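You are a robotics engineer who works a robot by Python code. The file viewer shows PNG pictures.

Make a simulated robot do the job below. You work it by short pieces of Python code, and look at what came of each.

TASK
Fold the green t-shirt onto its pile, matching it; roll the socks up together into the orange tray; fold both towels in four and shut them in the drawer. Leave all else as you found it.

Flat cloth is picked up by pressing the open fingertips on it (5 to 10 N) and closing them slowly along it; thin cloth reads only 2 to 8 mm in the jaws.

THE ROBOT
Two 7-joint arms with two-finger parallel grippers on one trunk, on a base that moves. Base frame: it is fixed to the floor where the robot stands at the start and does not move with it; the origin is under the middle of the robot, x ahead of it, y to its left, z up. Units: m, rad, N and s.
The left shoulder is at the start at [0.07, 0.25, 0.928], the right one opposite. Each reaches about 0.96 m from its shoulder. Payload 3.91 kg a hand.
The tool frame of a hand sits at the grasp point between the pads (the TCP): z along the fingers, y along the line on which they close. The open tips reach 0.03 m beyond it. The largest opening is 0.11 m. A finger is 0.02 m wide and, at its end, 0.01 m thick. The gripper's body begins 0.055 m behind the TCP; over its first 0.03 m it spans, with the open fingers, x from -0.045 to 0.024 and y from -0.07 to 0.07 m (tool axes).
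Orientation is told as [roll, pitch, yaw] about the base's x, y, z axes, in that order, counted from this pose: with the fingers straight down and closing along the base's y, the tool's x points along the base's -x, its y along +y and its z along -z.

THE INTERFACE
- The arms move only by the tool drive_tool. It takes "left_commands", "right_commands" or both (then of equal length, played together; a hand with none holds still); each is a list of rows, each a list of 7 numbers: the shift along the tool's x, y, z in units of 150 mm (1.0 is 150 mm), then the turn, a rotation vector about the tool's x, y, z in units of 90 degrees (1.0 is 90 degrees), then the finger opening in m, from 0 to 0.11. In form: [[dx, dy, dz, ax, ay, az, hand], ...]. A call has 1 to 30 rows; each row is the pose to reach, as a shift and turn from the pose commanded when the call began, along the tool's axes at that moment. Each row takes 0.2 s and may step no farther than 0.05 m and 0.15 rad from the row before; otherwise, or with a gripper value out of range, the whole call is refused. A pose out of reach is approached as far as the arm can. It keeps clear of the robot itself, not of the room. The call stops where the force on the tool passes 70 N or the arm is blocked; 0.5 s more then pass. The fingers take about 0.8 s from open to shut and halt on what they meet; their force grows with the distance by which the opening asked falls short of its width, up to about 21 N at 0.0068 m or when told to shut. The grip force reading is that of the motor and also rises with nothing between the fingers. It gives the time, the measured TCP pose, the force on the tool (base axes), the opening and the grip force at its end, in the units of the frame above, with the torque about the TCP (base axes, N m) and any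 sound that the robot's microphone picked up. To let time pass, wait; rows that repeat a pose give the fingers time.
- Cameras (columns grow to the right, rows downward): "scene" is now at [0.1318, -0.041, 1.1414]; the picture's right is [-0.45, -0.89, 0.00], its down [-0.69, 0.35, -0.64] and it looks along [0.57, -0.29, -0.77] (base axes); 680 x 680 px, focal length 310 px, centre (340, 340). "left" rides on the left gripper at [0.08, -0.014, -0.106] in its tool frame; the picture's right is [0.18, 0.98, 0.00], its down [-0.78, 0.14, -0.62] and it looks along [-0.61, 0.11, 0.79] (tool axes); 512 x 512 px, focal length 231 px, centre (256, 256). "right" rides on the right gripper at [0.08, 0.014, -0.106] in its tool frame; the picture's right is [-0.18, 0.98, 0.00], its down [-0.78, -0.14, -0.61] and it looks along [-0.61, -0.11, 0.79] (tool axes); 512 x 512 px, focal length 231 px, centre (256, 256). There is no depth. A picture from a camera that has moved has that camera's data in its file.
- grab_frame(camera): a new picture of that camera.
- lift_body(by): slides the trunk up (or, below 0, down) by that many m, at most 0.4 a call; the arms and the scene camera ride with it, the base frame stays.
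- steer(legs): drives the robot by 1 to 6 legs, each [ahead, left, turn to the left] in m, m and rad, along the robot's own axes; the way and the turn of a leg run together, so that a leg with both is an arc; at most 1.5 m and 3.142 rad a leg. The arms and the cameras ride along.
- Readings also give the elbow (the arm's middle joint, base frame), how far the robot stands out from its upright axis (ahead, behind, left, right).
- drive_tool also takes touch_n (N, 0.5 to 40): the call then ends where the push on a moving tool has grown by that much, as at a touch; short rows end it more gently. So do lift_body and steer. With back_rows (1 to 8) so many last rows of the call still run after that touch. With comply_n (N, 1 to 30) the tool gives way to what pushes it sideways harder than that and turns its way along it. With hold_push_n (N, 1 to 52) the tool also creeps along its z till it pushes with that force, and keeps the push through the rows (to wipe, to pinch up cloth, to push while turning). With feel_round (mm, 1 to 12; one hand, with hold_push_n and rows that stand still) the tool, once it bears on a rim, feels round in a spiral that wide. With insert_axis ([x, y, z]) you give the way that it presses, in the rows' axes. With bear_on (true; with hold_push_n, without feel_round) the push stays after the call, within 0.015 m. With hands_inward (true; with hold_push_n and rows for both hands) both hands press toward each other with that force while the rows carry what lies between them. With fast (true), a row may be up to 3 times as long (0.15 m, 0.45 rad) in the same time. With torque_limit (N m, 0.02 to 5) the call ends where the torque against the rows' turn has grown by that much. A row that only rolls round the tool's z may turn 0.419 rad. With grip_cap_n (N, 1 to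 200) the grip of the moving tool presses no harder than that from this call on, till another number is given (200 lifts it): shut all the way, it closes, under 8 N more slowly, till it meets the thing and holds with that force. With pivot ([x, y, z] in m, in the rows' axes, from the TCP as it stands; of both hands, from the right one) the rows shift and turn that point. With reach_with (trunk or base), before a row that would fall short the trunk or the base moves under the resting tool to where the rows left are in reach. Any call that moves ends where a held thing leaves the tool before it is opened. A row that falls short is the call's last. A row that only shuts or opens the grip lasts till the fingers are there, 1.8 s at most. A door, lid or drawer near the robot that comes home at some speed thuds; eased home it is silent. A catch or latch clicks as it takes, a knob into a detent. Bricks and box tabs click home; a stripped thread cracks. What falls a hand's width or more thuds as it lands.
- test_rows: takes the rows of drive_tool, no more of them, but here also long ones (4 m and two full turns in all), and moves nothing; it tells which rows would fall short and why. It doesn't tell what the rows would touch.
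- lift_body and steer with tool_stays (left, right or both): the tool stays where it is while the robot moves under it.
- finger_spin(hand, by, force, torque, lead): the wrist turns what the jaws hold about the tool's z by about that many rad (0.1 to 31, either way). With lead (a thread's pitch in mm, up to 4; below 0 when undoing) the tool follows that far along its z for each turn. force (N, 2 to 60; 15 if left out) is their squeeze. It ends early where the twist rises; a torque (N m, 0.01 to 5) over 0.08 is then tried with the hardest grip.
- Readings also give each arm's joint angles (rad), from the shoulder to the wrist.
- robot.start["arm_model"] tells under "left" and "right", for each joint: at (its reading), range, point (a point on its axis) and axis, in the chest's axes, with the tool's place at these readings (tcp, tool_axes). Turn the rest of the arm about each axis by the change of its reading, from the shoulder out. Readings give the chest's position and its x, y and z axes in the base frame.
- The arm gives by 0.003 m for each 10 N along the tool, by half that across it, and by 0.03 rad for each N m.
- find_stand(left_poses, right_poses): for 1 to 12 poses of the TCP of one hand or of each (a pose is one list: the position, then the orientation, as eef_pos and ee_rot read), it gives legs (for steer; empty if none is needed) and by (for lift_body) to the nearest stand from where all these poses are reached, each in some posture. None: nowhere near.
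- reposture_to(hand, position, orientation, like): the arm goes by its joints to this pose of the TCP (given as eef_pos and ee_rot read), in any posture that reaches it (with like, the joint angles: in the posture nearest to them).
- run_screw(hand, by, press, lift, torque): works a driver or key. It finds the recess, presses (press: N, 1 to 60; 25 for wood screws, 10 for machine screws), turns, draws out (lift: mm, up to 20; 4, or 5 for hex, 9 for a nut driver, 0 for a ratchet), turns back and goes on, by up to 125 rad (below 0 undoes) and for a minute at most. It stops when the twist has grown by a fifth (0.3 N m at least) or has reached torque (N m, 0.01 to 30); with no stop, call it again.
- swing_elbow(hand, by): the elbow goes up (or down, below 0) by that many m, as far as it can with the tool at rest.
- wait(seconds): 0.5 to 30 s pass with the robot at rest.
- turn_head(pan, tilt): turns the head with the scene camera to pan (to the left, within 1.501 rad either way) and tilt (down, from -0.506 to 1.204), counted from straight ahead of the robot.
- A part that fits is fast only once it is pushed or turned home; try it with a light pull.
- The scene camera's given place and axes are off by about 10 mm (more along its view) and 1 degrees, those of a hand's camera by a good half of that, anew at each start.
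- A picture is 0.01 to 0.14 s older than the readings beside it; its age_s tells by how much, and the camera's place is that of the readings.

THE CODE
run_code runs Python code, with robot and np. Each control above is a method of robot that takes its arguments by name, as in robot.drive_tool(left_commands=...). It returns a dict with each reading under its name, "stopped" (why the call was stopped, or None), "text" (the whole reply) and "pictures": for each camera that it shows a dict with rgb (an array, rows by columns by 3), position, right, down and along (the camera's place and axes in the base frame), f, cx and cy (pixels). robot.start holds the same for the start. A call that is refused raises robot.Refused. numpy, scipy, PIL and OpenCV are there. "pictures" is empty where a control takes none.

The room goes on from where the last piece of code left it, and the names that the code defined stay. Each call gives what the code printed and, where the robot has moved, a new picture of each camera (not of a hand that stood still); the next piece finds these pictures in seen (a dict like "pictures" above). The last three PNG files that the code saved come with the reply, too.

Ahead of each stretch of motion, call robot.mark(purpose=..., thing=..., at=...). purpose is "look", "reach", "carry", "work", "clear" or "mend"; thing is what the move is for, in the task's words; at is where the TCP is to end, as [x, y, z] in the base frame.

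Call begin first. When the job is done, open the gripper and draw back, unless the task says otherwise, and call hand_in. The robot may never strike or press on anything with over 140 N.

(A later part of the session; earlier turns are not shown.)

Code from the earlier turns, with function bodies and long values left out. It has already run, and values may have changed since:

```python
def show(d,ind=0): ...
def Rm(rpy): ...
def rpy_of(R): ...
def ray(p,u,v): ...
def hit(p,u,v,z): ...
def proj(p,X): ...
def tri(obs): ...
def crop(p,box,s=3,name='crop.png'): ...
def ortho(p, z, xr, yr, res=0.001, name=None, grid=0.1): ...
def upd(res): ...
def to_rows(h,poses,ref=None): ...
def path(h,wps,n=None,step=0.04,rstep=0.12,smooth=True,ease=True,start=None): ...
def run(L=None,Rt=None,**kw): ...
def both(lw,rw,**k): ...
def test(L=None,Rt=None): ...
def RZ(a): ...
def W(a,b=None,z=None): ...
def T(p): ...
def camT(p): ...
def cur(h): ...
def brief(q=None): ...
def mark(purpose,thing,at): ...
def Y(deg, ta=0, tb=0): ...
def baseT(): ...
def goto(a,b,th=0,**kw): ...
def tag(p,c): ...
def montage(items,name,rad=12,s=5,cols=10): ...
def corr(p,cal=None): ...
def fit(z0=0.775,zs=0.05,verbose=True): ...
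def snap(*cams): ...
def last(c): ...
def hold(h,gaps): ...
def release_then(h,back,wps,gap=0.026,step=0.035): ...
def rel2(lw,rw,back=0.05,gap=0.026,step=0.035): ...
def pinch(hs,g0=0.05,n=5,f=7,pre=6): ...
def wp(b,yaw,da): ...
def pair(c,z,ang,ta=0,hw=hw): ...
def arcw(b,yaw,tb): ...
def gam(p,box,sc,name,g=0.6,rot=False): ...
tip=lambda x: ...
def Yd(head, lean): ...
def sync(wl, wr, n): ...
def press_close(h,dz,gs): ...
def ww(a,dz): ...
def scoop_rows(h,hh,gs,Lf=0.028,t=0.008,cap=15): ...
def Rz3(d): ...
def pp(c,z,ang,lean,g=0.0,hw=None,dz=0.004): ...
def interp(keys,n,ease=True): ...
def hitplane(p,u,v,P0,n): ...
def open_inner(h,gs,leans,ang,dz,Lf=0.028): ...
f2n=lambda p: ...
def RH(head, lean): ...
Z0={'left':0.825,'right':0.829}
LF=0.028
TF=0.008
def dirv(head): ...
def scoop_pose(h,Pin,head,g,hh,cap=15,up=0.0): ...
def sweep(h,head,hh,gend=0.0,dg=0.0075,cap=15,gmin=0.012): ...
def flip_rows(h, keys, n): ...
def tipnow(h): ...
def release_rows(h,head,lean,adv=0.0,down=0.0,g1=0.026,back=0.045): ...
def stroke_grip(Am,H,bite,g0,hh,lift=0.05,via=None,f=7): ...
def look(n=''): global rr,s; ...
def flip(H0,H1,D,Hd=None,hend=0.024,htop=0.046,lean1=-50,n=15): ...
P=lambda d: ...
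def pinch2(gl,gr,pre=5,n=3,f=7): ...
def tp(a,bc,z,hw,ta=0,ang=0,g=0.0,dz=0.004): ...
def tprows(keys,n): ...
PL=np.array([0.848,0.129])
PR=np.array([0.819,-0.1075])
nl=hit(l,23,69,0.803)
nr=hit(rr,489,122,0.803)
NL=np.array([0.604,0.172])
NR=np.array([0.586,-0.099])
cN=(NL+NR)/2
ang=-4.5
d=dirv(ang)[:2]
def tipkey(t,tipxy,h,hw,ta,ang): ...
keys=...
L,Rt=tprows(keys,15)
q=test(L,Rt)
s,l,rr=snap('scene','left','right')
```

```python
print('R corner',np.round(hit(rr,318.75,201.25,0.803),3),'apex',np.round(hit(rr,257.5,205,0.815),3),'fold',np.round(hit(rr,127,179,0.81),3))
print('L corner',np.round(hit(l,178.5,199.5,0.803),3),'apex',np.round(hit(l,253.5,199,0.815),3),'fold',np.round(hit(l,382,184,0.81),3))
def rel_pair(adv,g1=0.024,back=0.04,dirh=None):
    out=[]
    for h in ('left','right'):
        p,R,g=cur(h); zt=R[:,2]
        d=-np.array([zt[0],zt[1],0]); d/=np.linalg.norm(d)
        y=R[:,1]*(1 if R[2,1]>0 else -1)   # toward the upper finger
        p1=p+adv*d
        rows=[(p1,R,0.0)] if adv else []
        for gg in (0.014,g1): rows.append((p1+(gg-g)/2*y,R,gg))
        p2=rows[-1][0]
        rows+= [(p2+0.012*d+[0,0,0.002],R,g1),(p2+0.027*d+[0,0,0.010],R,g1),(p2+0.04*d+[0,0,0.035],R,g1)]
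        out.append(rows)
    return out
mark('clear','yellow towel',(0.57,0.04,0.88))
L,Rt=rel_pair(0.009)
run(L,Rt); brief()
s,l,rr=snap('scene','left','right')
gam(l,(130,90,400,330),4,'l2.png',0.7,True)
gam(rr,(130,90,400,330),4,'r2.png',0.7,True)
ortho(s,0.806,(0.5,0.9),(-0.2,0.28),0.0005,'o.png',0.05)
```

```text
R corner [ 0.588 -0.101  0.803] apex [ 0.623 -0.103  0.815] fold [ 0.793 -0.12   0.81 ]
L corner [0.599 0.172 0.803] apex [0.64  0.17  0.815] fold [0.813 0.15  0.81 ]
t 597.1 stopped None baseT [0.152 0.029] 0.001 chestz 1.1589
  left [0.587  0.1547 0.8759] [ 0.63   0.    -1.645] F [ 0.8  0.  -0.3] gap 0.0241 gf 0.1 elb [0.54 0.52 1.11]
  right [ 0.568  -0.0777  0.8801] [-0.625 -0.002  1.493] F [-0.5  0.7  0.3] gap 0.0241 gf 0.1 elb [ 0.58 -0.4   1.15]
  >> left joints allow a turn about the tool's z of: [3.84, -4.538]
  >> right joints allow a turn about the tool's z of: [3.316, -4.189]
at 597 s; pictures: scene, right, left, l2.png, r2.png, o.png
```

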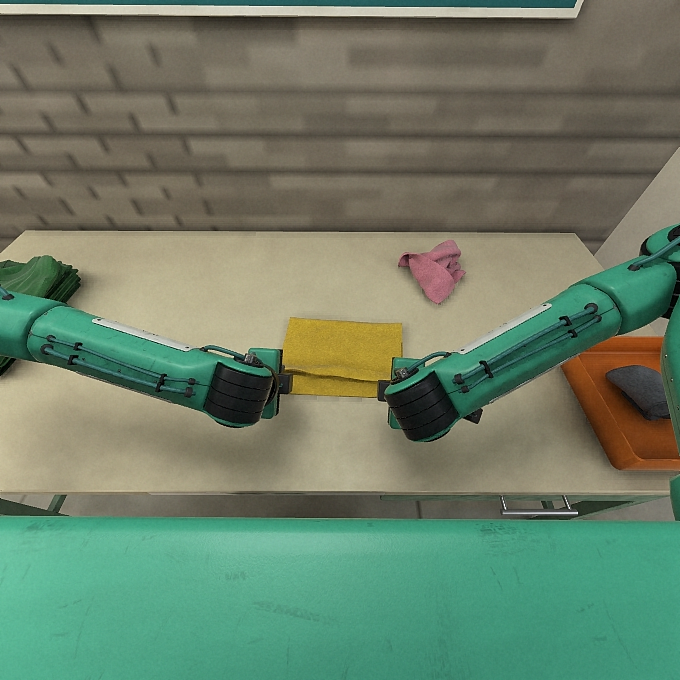

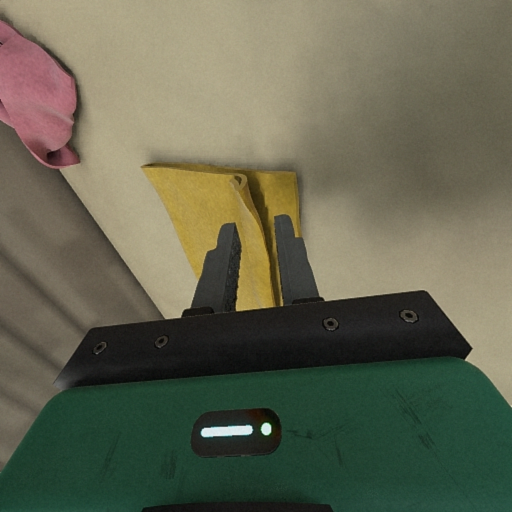

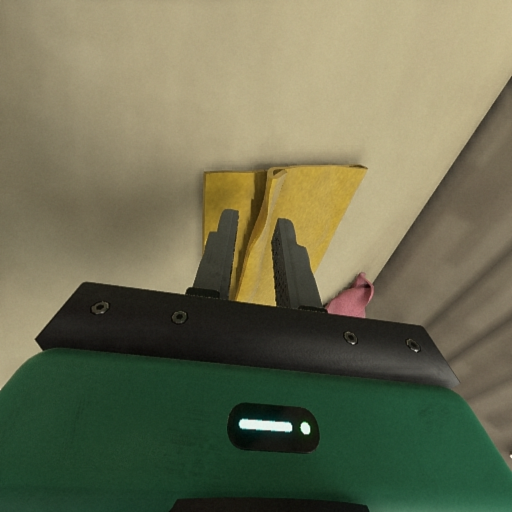

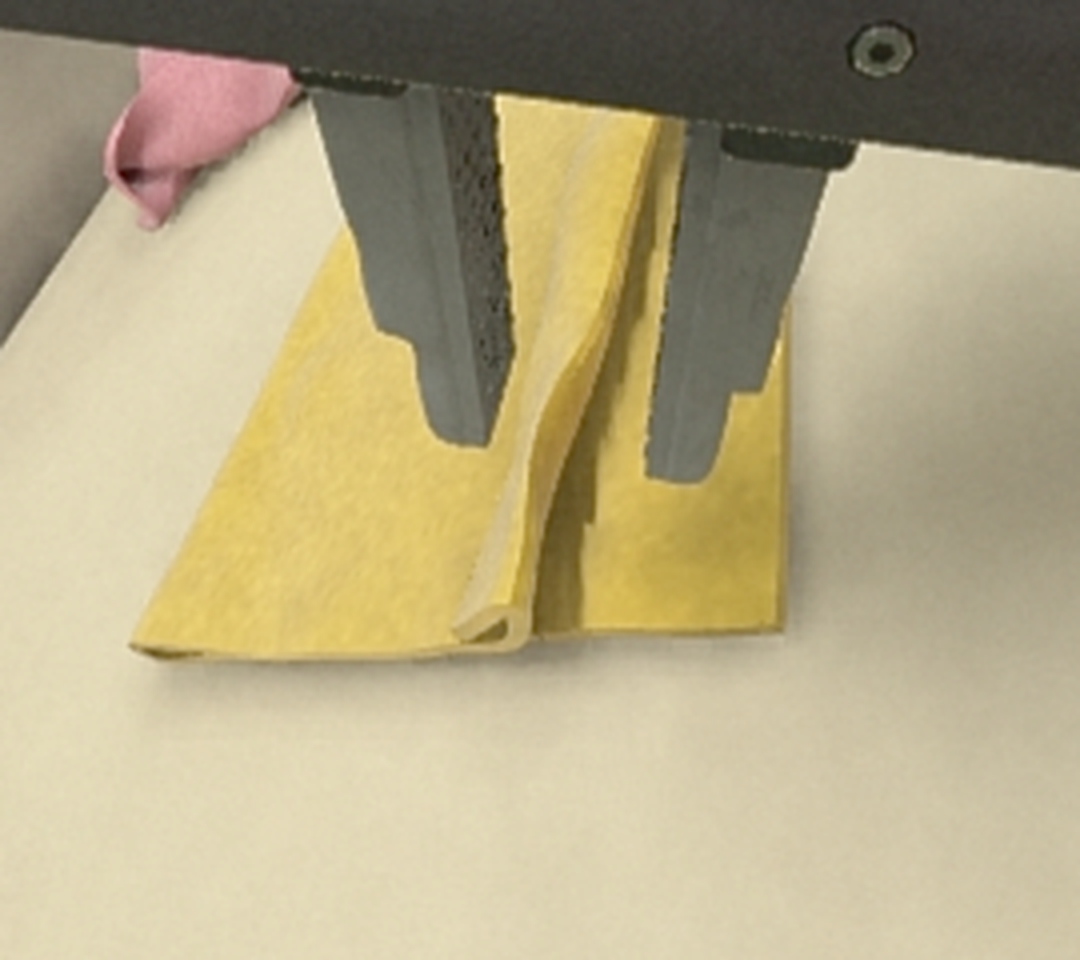

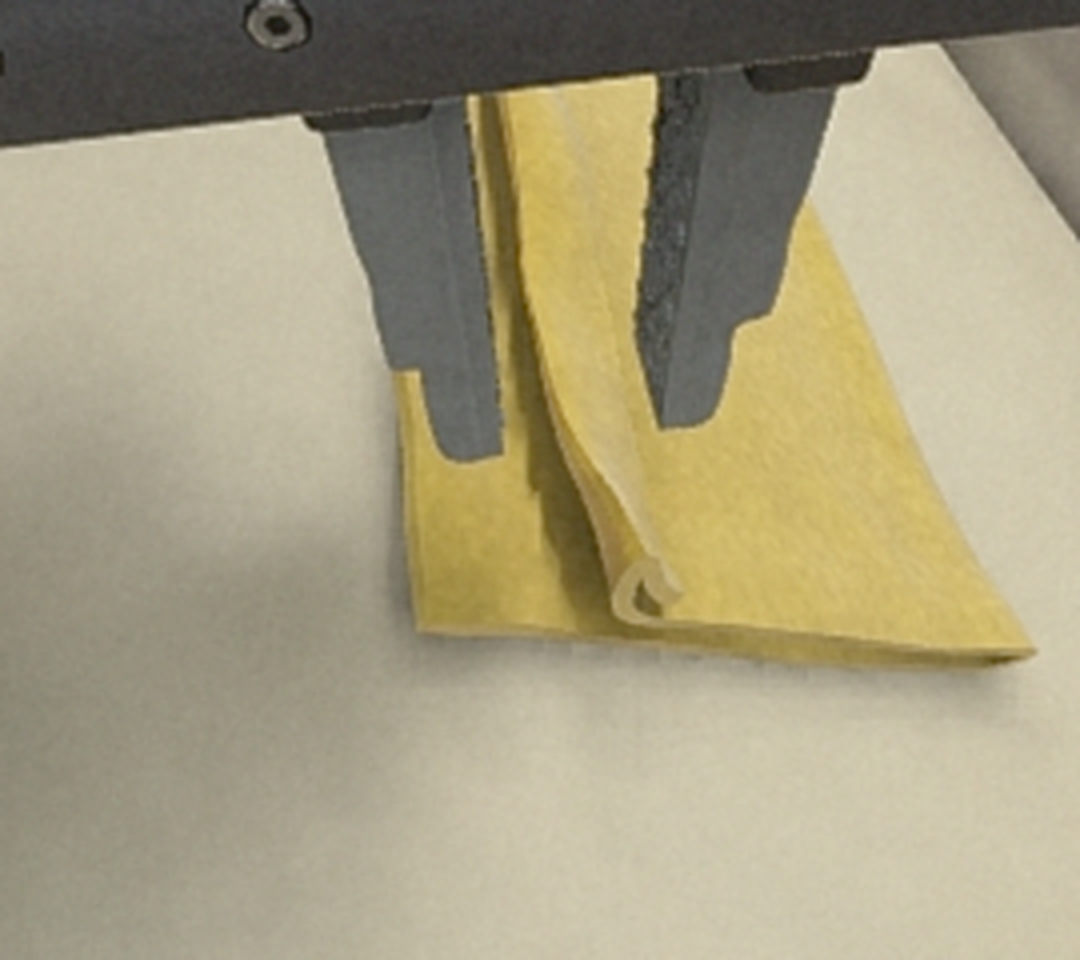

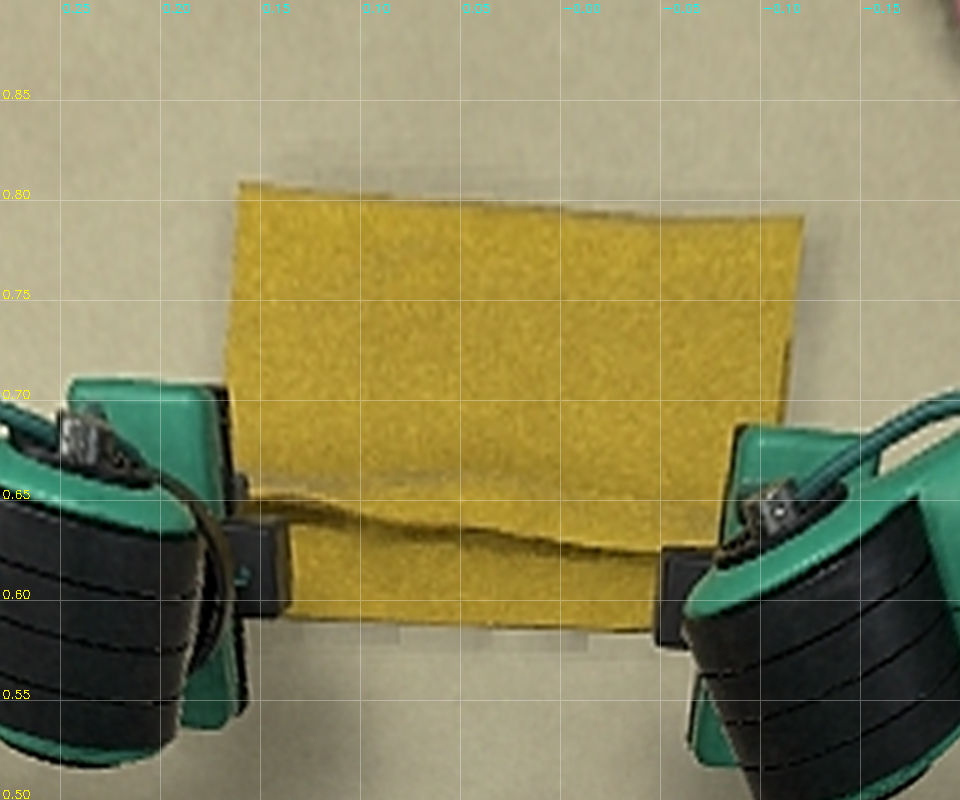

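```python
for nm,p,(u,v),z in [('L apex',l,(268.25,172.5),0.814),('L edge',l,(285.5,172),0.812),('L corner',l,(204.5,172.5),0.803),('L fold',l,(367,168),0.81),('R apex',rr,(246.25,178.75),0.814),('R edge',rr,(230,180.75),0.814),('R corner',rr,(295.5,172.5),0.803),('R fold',rr,(141,166.5),0.81)]:
    print(nm,np.round(hit(p,u,v,z),4))
ortho(l,0.812,(0.56,0.74),(0.0,0.2),0.00025,'ol.png',0.02)
ortho(rr,0.812,(0.56,0.74),(-0.13,0.07),0.00025,'or.png',0.02)
```

```text
L apex [0.6437 0.1686 0.814 ]
L edge [0.6653 0.1657 0.812 ]
L corner [0.5927 0.1706 0.803 ]
L fold [0.8046 0.1532 0.81  ]
R apex [ 0.6231 -0.1013  0.814 ]
R edge [ 0.6426 -0.0998  0.814 ]
R corner [ 0.583  -0.1011  0.803 ]
R fold [ 0.7924 -0.1179  0.81  ]
at 597 s; pictures: ol.png, or.png
```

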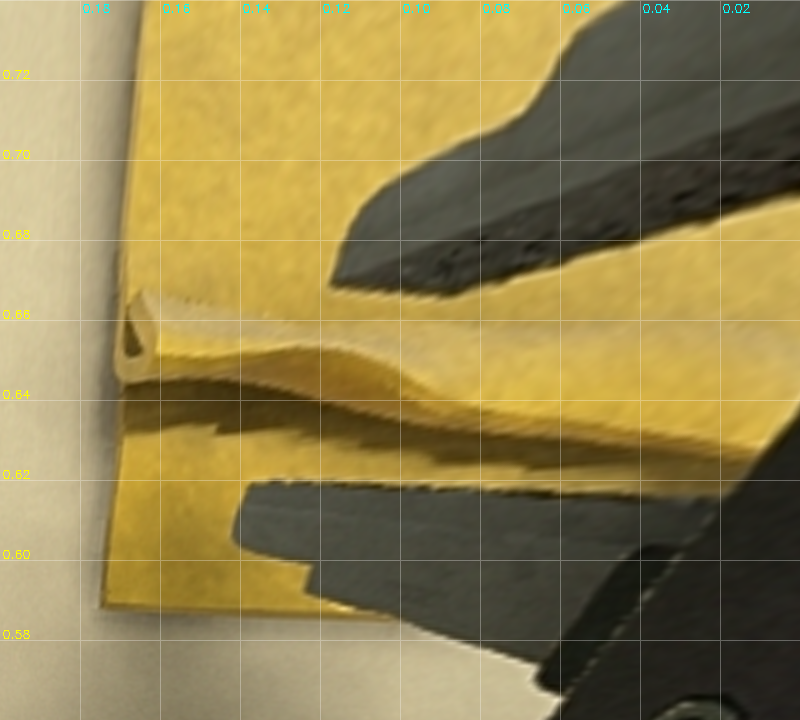

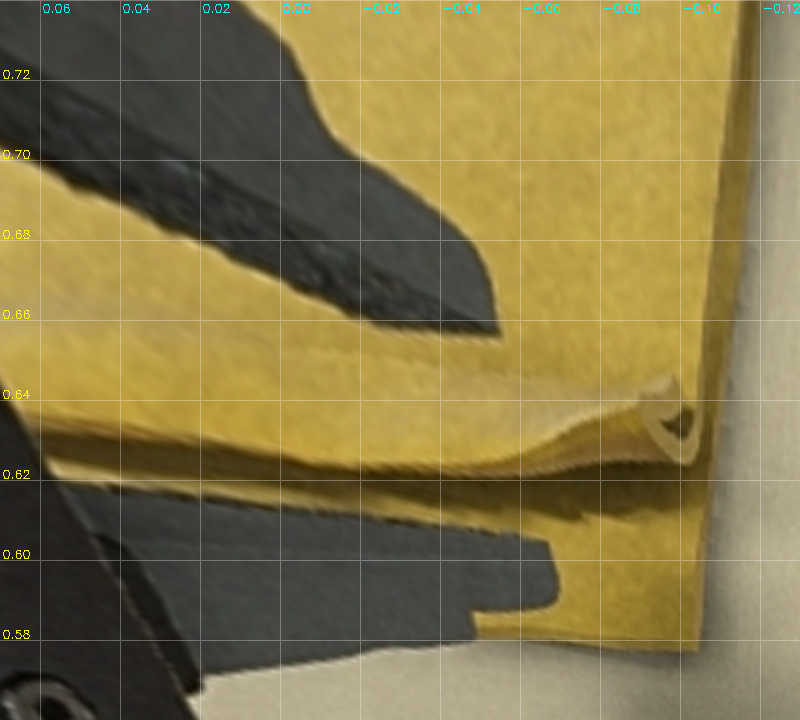

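```python
mark('mend','yellow towel, stroke the curled hem flat',(0.58,0.04,0.84))
def brush_pose(h,xy,hh,ta,ang,g=0.0):
    R=Rz3(ang)@Y(-90 if h=='left' else 90,ta,0)
    yup=R[:,1]*(1 if R[2,1]>0 else -1)
    c=np.array([xy[0],xy[1],Z0[h]-LF+hh])
    return (c+0.009*yup-LF*R[:,2],R,g)
bl=lambda a,b,hh,ta=25: brush_pose('left',(a,b),hh,ta,-4.5)
br=lambda a,b,hh,ta=25: brush_pose('right',(a,b),hh,ta,-4.5)
L,Rt=sync([bl(0.655,0.144,0.038),bl(0.661,0.143,0.0078)],[br(0.635,-0.073,0.038),br(0.641,-0.074,0.0078)],7)
run(L,Rt); brief()
L=[bl(0.661-0.011*i,0.143+0.0012*i,0.0076) for i in range(1,5)]
Rt=[br(0.641-0.0105*i,-0.074+0.0005*i,0.0076) for i in range(1,5)]
run(L,Rt); brief()
s,l,rr=snap('scene','left','right')
gam(l,(130,90,400,330),4,'l2.png',0.7,True)
gam(rr,(130,90,400,330),4,'r2.png',0.7,True)
```

```text
t 598.9 stopped None baseT [0.152 0.029] 0.001 chestz 1.1594
  left [0.6577 0.1431 0.8351] [ 0.44  -0.003 -1.65 ] F [0.8 0.  0.7] gap 0.0 gf 16.4 elb [0.55 0.51 1.11]
  right [ 0.6381 -0.074   0.8385] [-0.44   0.005  1.486] F [-0.7  0.6  1.9] gap 0.0 gf 17.0 elb [ 0.57 -0.41  1.14]
  >> left joints allow a turn about the tool's z of: [3.491, -4.363]
  >> right joints allow a turn about the tool's z of: [4.189, -3.665]
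t 600.1 stopped None baseT [0.152 0.029] 0.001 chestz 1.1593
  left [0.6141 0.1487 0.834 ] [ 0.431  0.004 -1.65 ] F [ 1.3 -0.4  1.6] gap 0.0 gf 16.3 elb [0.54 0.51 1.1 ]
  right [ 0.5946 -0.0721  0.8382] [-0.438 -0.005  1.495] F [-0.3  0.4  1.6] gap 0.0 gf 16.5 elb [ 0.58 -0.41  1.14]
  >> left joints allow a turn about the tool's z of: [3.665, -4.363]
  >> right joints allow a turn about the tool's z of: [4.189, -3.84]
at 600 s; pictures: scene, right, left, l2.png, r2.png
```

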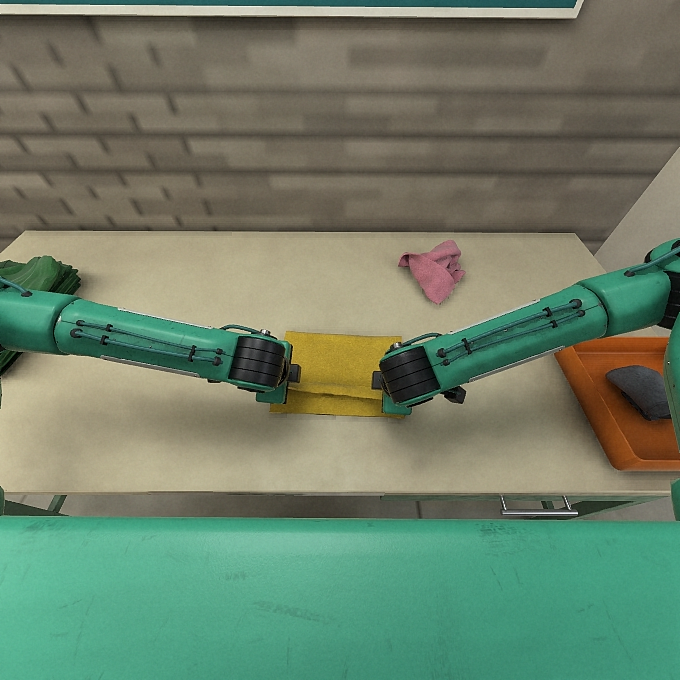

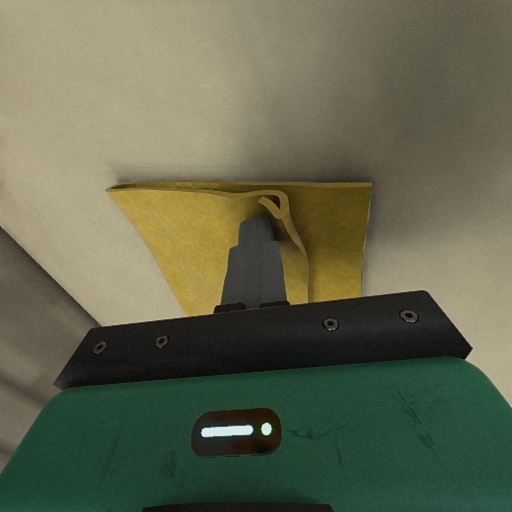

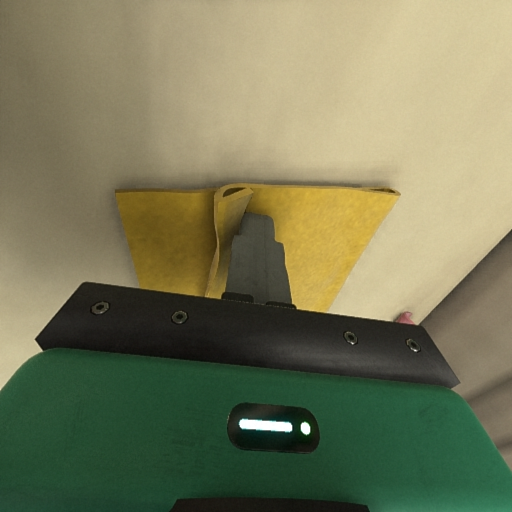

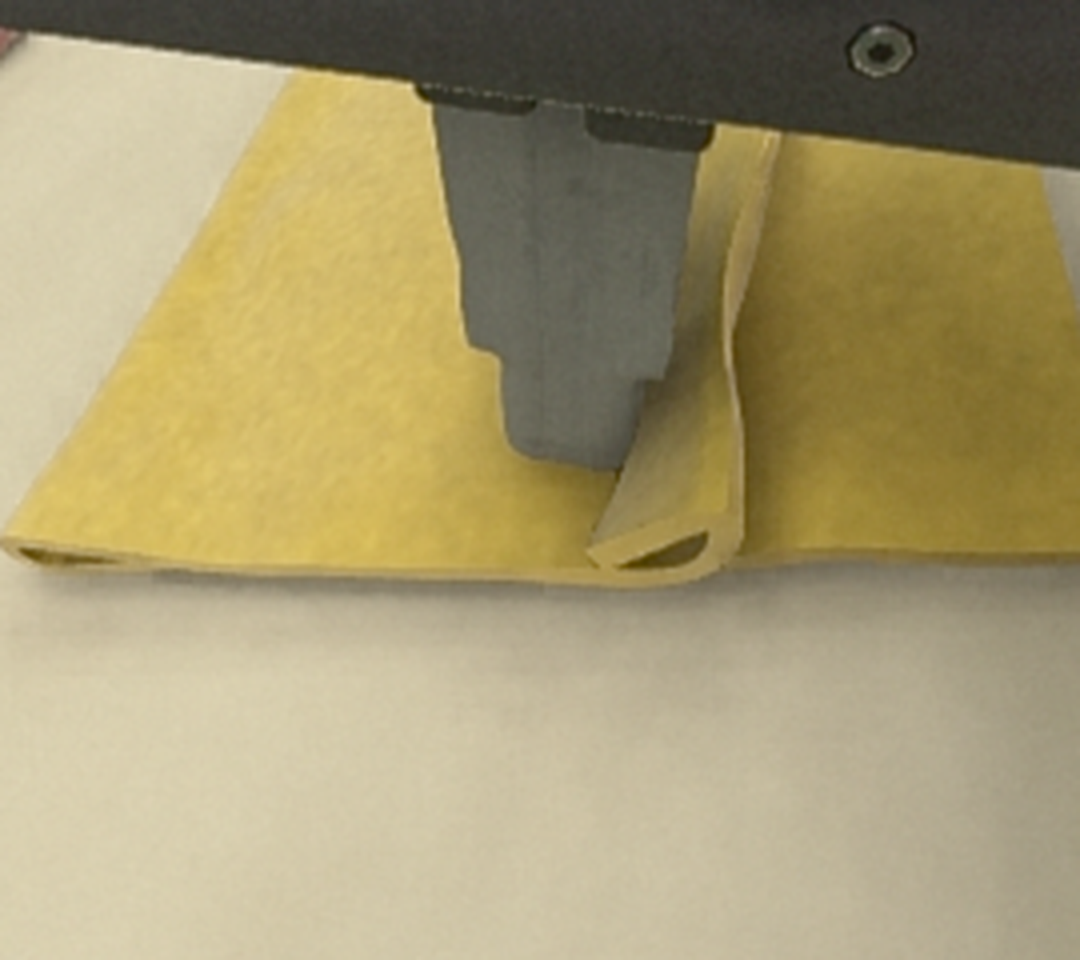

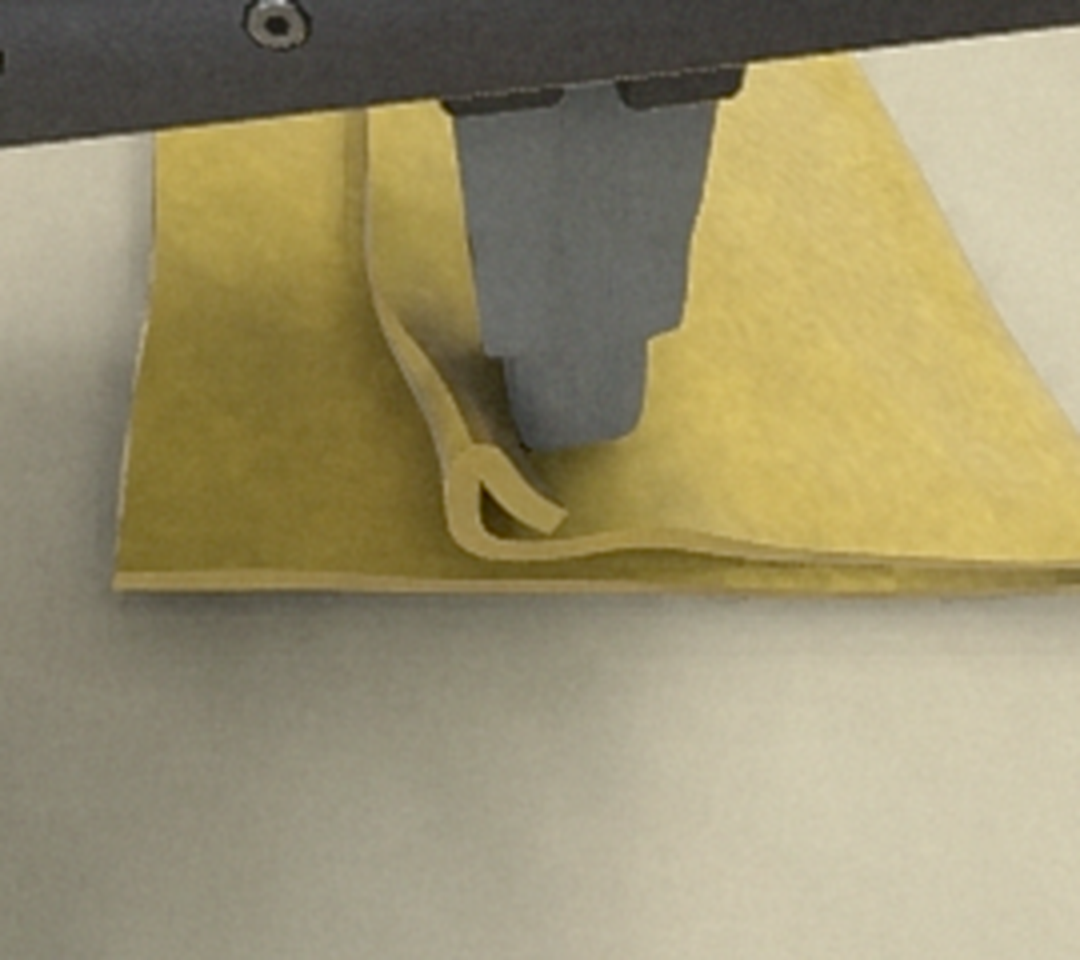

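```python
def corner_now(h):
    p,R,g=cur(h); yup=R[:,1]*(1 if R[2,1]>0 else -1)
    return p+LF*R[:,2]-0.009*yup
cl,cr=corner_now('left'),corner_now('right'); print(cl,cr)
d3=dirv(-4.5)
def pin_pose(h,far_pad,g,hh,ta):
    R=Rz3(-4.5)@Y(-90 if h=='left' else 90,ta,0)
    yf=R[:,1]*(1 if np.dot(R[:,1],d3)>0 else -1)
    c=np.array([far_pad[0],far_pad[1],Z0[h]-LF+hh])
    return (c-g/2*yf-LF*R[:,2],R,g)
fl=cl+0.010*d3; fr=cr+0.010*d3
L,Rt=sync([pin_pose('left',fl,0.0,0.009,8),pin_pose('left',fl,0.0,0.0048,-1)],[pin_pose('right',fr,0.0,0.009,8),pin_pose('right',fr,0.0,0.0048,-1)],6)
run(L,Rt); brief()
gs=[0.013,0.022,0.031,0.040,0.049,0.058]
L=[pin_pose('left',fl,g,0.0048,-2) for g in gs]; Rt=[pin_pose('right',fr,g,0.0048,-2) for g in gs]
run(L,Rt); brief()
s,l,rr=snap('scene','left','right')
gam(l,(130,90,400,330),4,'l2.png',0.7,True)
gam(rr,(130,90,400,330),4,'r2.png',0.7,True)
```

```text
[0.61759385 0.1485478  0.80480086] [ 0.59836824 -0.07222652  0.80902635]
t 601.7 stopped None baseT [0.152 0.029] 0.001 chestz 1.1592
  left [0.6277 0.1472 0.8318] [-0.017 -0.005 -1.652] F [1.  1.1 7. ] gap 0.0 gf 16.2 elb [0.55 0.5  1.12]
  right [ 0.6094 -0.0725  0.8355] [0.021 0.    1.493] F [ 0.  -0.8  5.1] gap 0.0 gf 16.8 elb [ 0.57 -0.42  1.14]
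  >> left joints allow a turn about the tool's z of: [2.793, -3.316]
  >> right joints allow a turn about the tool's z of: [2.967, -2.967]
t 603.4 stopped None baseT [0.152 0.029] 0.001 chestz 1.1578
  left [0.6012 0.1495 0.8321] [-0.024  0.    -1.652] F [3.3 0.4 8.9] gap 0.058 gf 0.0 elb [0.55 0.5  1.11]
  right [ 0.5816 -0.071   0.8358] [ 0.029 -0.002  1.493] F [2.7 1.  9. ] gap 0.0576 gf 0.0 elb [ 0.57 -0.42  1.14]
  >> left joints allow a turn about the tool's z of: [2.793, -3.491]
  >> right joints allow a turn about the tool's z of: [2.967, -2.967]
at 603 s; pictures: scene, right, left, l2.png, r2.png
```

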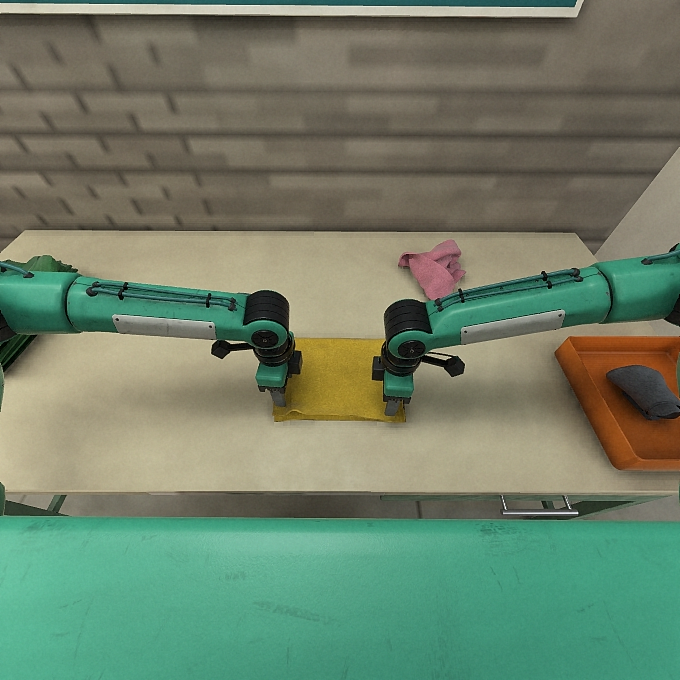

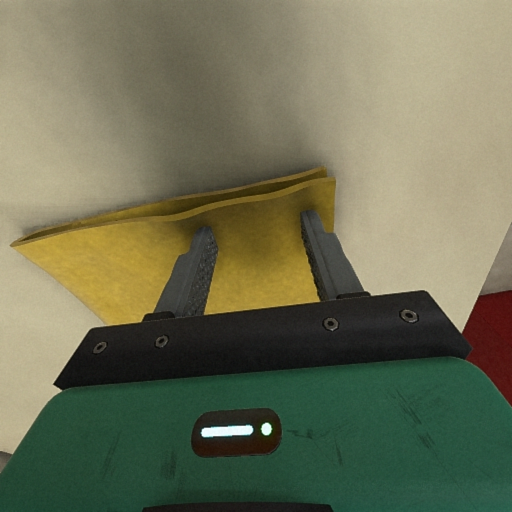

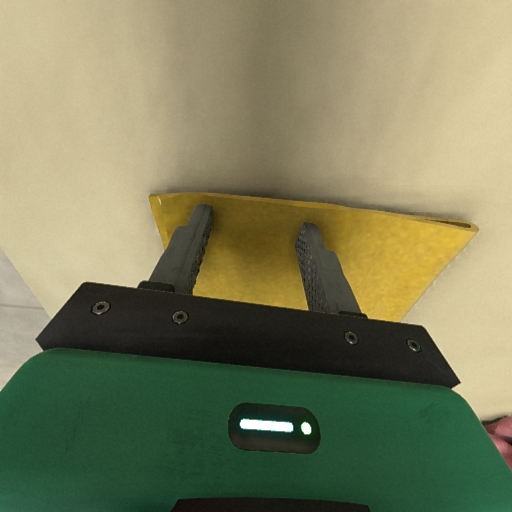

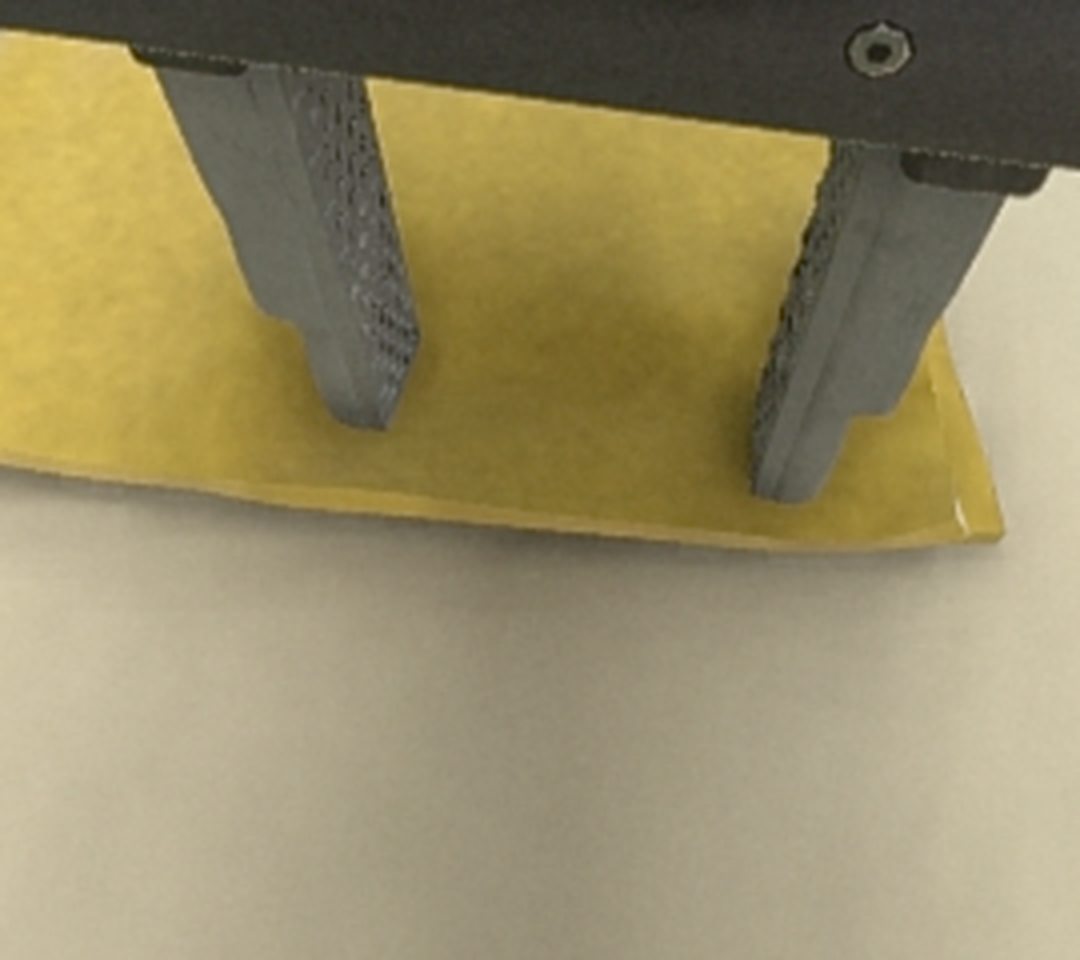

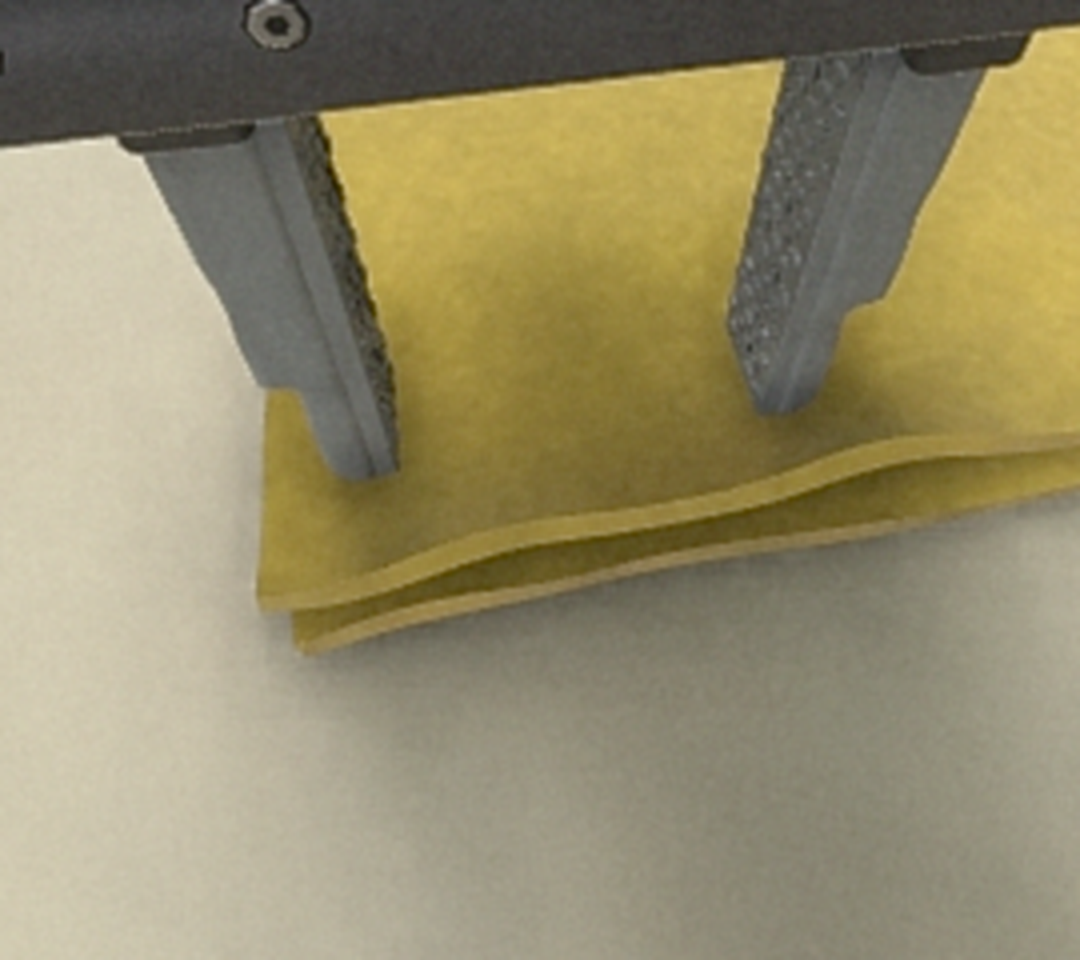

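```python
for nm,p,(u,v),z in [('L near low',l,(149.5,195),0.801),('L near top',l,(160,197),0.805),('L fold',l,(479,228),0.81),('R near top',rr,(335,179),0.807),('R near low',rr,(325,167),0.802),('R fold',rr,(11,245),0.81),('R mid top',rr,(120,222),0.806),('R mid low',rr,(120,212),0.802)]:
    print(nm,np.round(hit(p,u,v,z),4))
ortho(s,0.806,(0.48,0.84),(-0.2,0.28),0.0005,'o.png',0.05)
```

```text
L near low [0.5314 0.1611 0.801 ]
L near top [0.5397 0.1624 0.805 ]
L fold [0.7413 0.1676 0.81  ]
R near top [ 0.5292 -0.0957  0.807 ]
R near low [ 0.5332 -0.1023  0.802 ]
R fold [ 0.7397 -0.1094  0.81  ]
R mid top [ 0.6648 -0.1038  0.806 ]
R mid low [ 0.6634 -0.1086  0.802 ]
at 603 s; pictures: o.png
```

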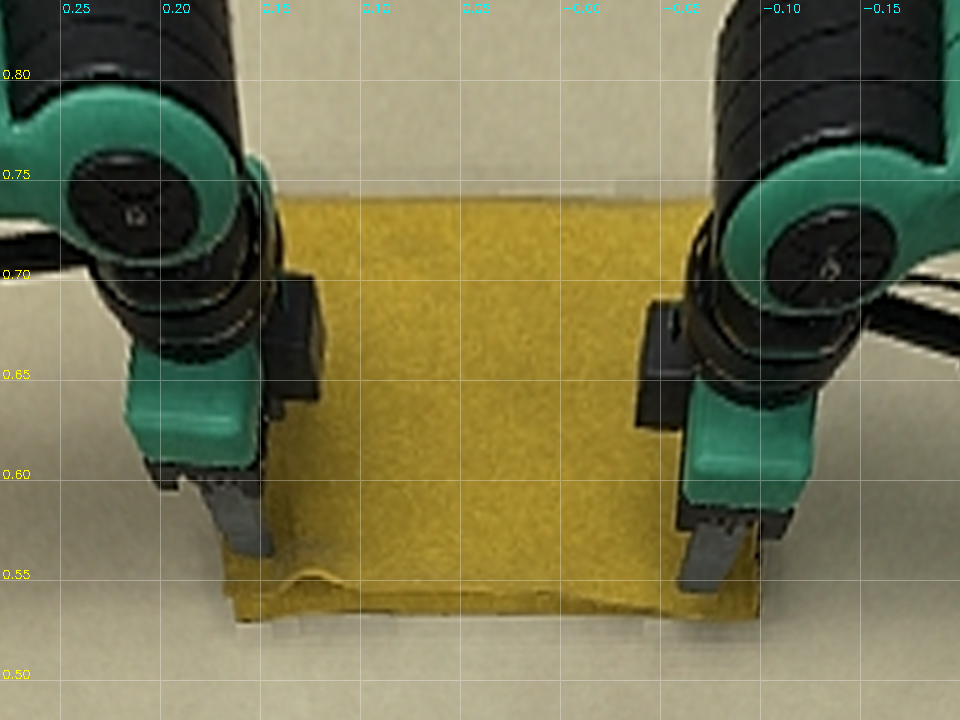

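```python
def RG(head,lean,rev):
    return Rz3(head+90)@Y(0,0,-lean) if rev else Rz3(head-90)@Y(0,0,lean)
def sp(h,Pin,head,rev,g,hh,up=0.0,cap=15,gmin=0.012,zb=0.0):
    ge=max(g,gmin); th=min(cap,np.degrees(np.arcsin(min(1,hh/(ge+TF)))))
    Rn=RG(head,th,rev); yf=Rn[:,1]*(-1 if rev else 1)
    inner=np.array([Pin[0],Pin[1],Z0[h]-LF+hh+up+zb])
    return (inner-ge/2*yf-LF*Rn[:,2],Rn,g)
def sweep2(h,head,rev,hh,n=5,cap=15,gmin=0.014):
    p,R,g=cur(h); sg=-1 if rev else 1
    inner=p+g/2*sg*R[:,1]+LF*R[:,2]; out=[]
    for gg in list(np.linspace(g,gmin,n+1)[1:])+[0.0,0.0]:
        ge=max(gg,gmin); th=min(cap,np.degrees(np.arcsin(min(1,hh/(ge+TF)))))
        Rn=RG(head,th,rev); out.append((inner-ge/2*sg*Rn[:,1]-LF*Rn[:,2],Rn,gg))
    return out
mark('reach','yellow towel, right edge',(0.64,-0.09,0.835))
pl,Rl,_=cur('left'); pr,Rr_,_=cur('right')
wL=sp('left',(0.720,-0.071),89,True,0.05,0.0065,up=0.03); wR=sp('right',(0.556,-0.064),89,False,0.05,0.0065,up=0.03)
wl=[(pl+[0,0,0.04],Rl,0.058),((0.71,0.07,0.90),Y(-135),0.05),wL]
wr=[(pr+[0,0,0.04],Rr_,0.058),((0.56,-0.09,0.90),Y(45),0.05),wR]
L,Rt=sync(wl,wr,19)
q=test(L,Rt); assert 'every row' in q['text']
run(L,Rt); brief()
s,l,rr=snap('scene','left','right')
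ortho(s,0.806,(0.48,0.84),(-0.2,0.28),0.0005,'o.png',0.05)
ortho(l,0.805,(0.62,0.78),(-0.16,0.0),0.0003,'ol.png',0.02)
ortho(rr,0.805,(0.50,0.66),(-0.16,0.0),0.0003,'or.png',0.02)
```

```text
every row is in reach
t 608.3 stopped None baseT [0.152 0.029] 0.001 chestz 1.1568
  left [ 0.7196 -0.0979  0.852 ] [-0.119 -0.012  3.127] F [1.  0.4 0.2] gap 0.0493 gf 0.1 elb [0.62 0.23 1.12]
  right [ 0.5541 -0.0924  0.8592] [ 0.11   0.003 -0.018] F [-0.   0.7  0.4] gap 0.049 gf 0.0 elb [ 0.53 -0.47  1.13]
  >> left joints allow a turn about the tool's z of: [1.047, -4.712]
  >> right joints allow a turn about the tool's z of: [1.396, -4.712]
at 608 s; pictures: scene, right, left, o.png, ol.png, or.png
```

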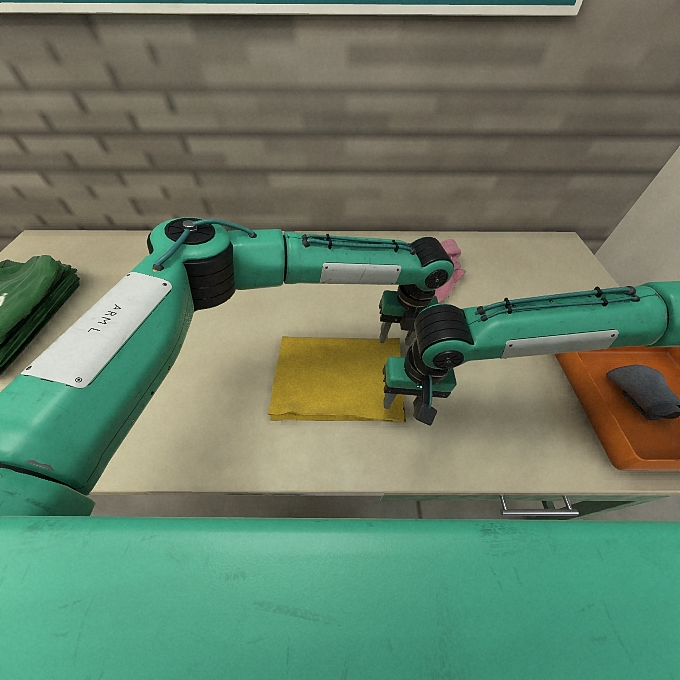

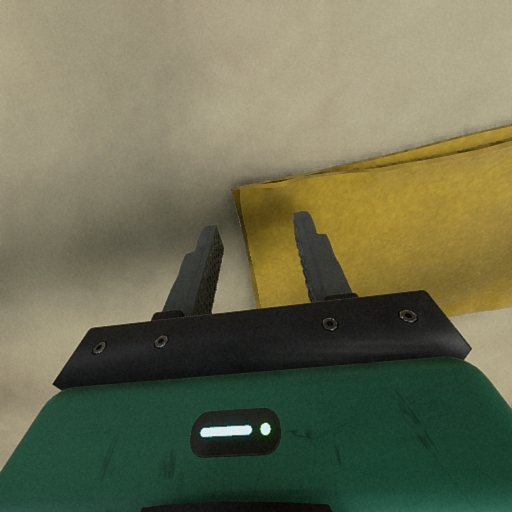

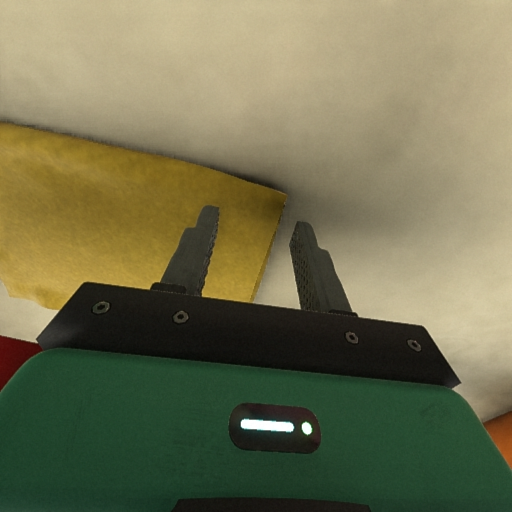

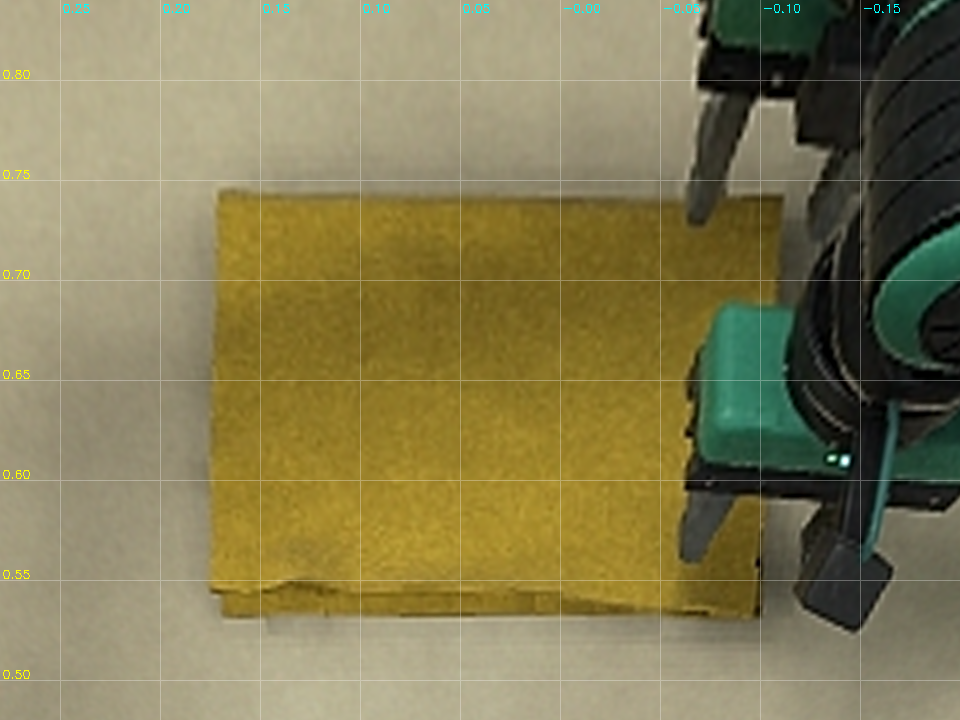

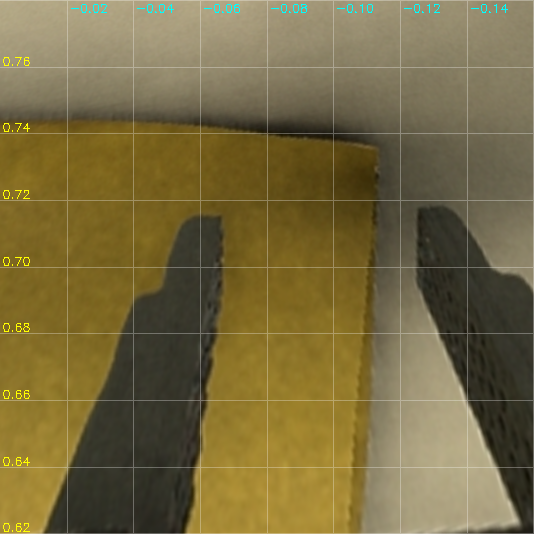

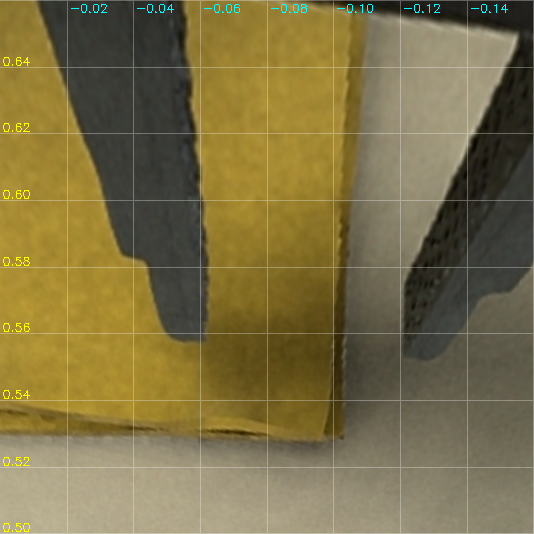

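```python
wL=sp('left',(0.719,-0.076),88,True,0.05,0.0065,up=0.003); wR=sp('right',(0.554,-0.066),88,False,0.05,0.0065,up=0.003)
L,Rt=sync([wL],[wR],2)
run(L,Rt)
r=run(hold('left',[0.05]*4),hold('right',[0.05]*4),hold_push_n=6); brief(); print(r['left_ft_torque'],r['right_ft_torque'])
run(sweep2('left',88,True,0.0065),sweep2('right',88,False,0.0065)); brief()
s,l,rr=snap('scene','left','right')
gam(l,(170,130,350,310),5,'l2.png',0.6,True)
gam(rr,(170,130,350,310),5,'r2.png',0.6,True)
```

```text
t 610.9 stopped None baseT [0.152 0.029] 0.001 chestz 1.1583
  left [ 0.7176 -0.1039  0.8289] [-1.12e-01  3.00e-03  3.11e+00] F [1.  1.  6.7] gap 0.0493 gf 0.0 elb [0.61 0.22 1.11]
  right [ 0.5529 -0.0927  0.8333] [ 0.112  0.004 -0.032] F [ 0.2 -0.8  5.6] gap 0.049 gf 0.1 elb [ 0.53 -0.47  1.11]
  >> left joints allow a turn about the tool's z of: [1.047, -4.887]
  >> right joints allow a turn about the tool's z of: [1.396, -4.712]
[-0.11, 0.15, -0.01] [-0.12, -0.12, -0.02]
t 617.6 stopped None baseT [0.152 0.029] 0.001 chestz 1.1582
  left [ 0.7182 -0.0906  0.8285] [-2.620e-01 -2.000e-03  3.101e+00] F [-0.4 -0.6  4.9] gap 0.0104 gf 20.0 elb [0.61 0.2  1.12]
  right [ 0.5539 -0.0796  0.8337] [ 0.265 -0.003 -0.039] F [0.4 1.  5.3] gap 0.0065 gf 10.8 elb [ 0.52 -0.49  1.1 ]
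  >> left joints allow a turn about the tool's z of: [1.047, -4.887]
  >> right joints allow a turn about the tool's z of: [1.571, -4.887]
at 618 s; pictures: scene, right, left, l2.png, r2.png
```

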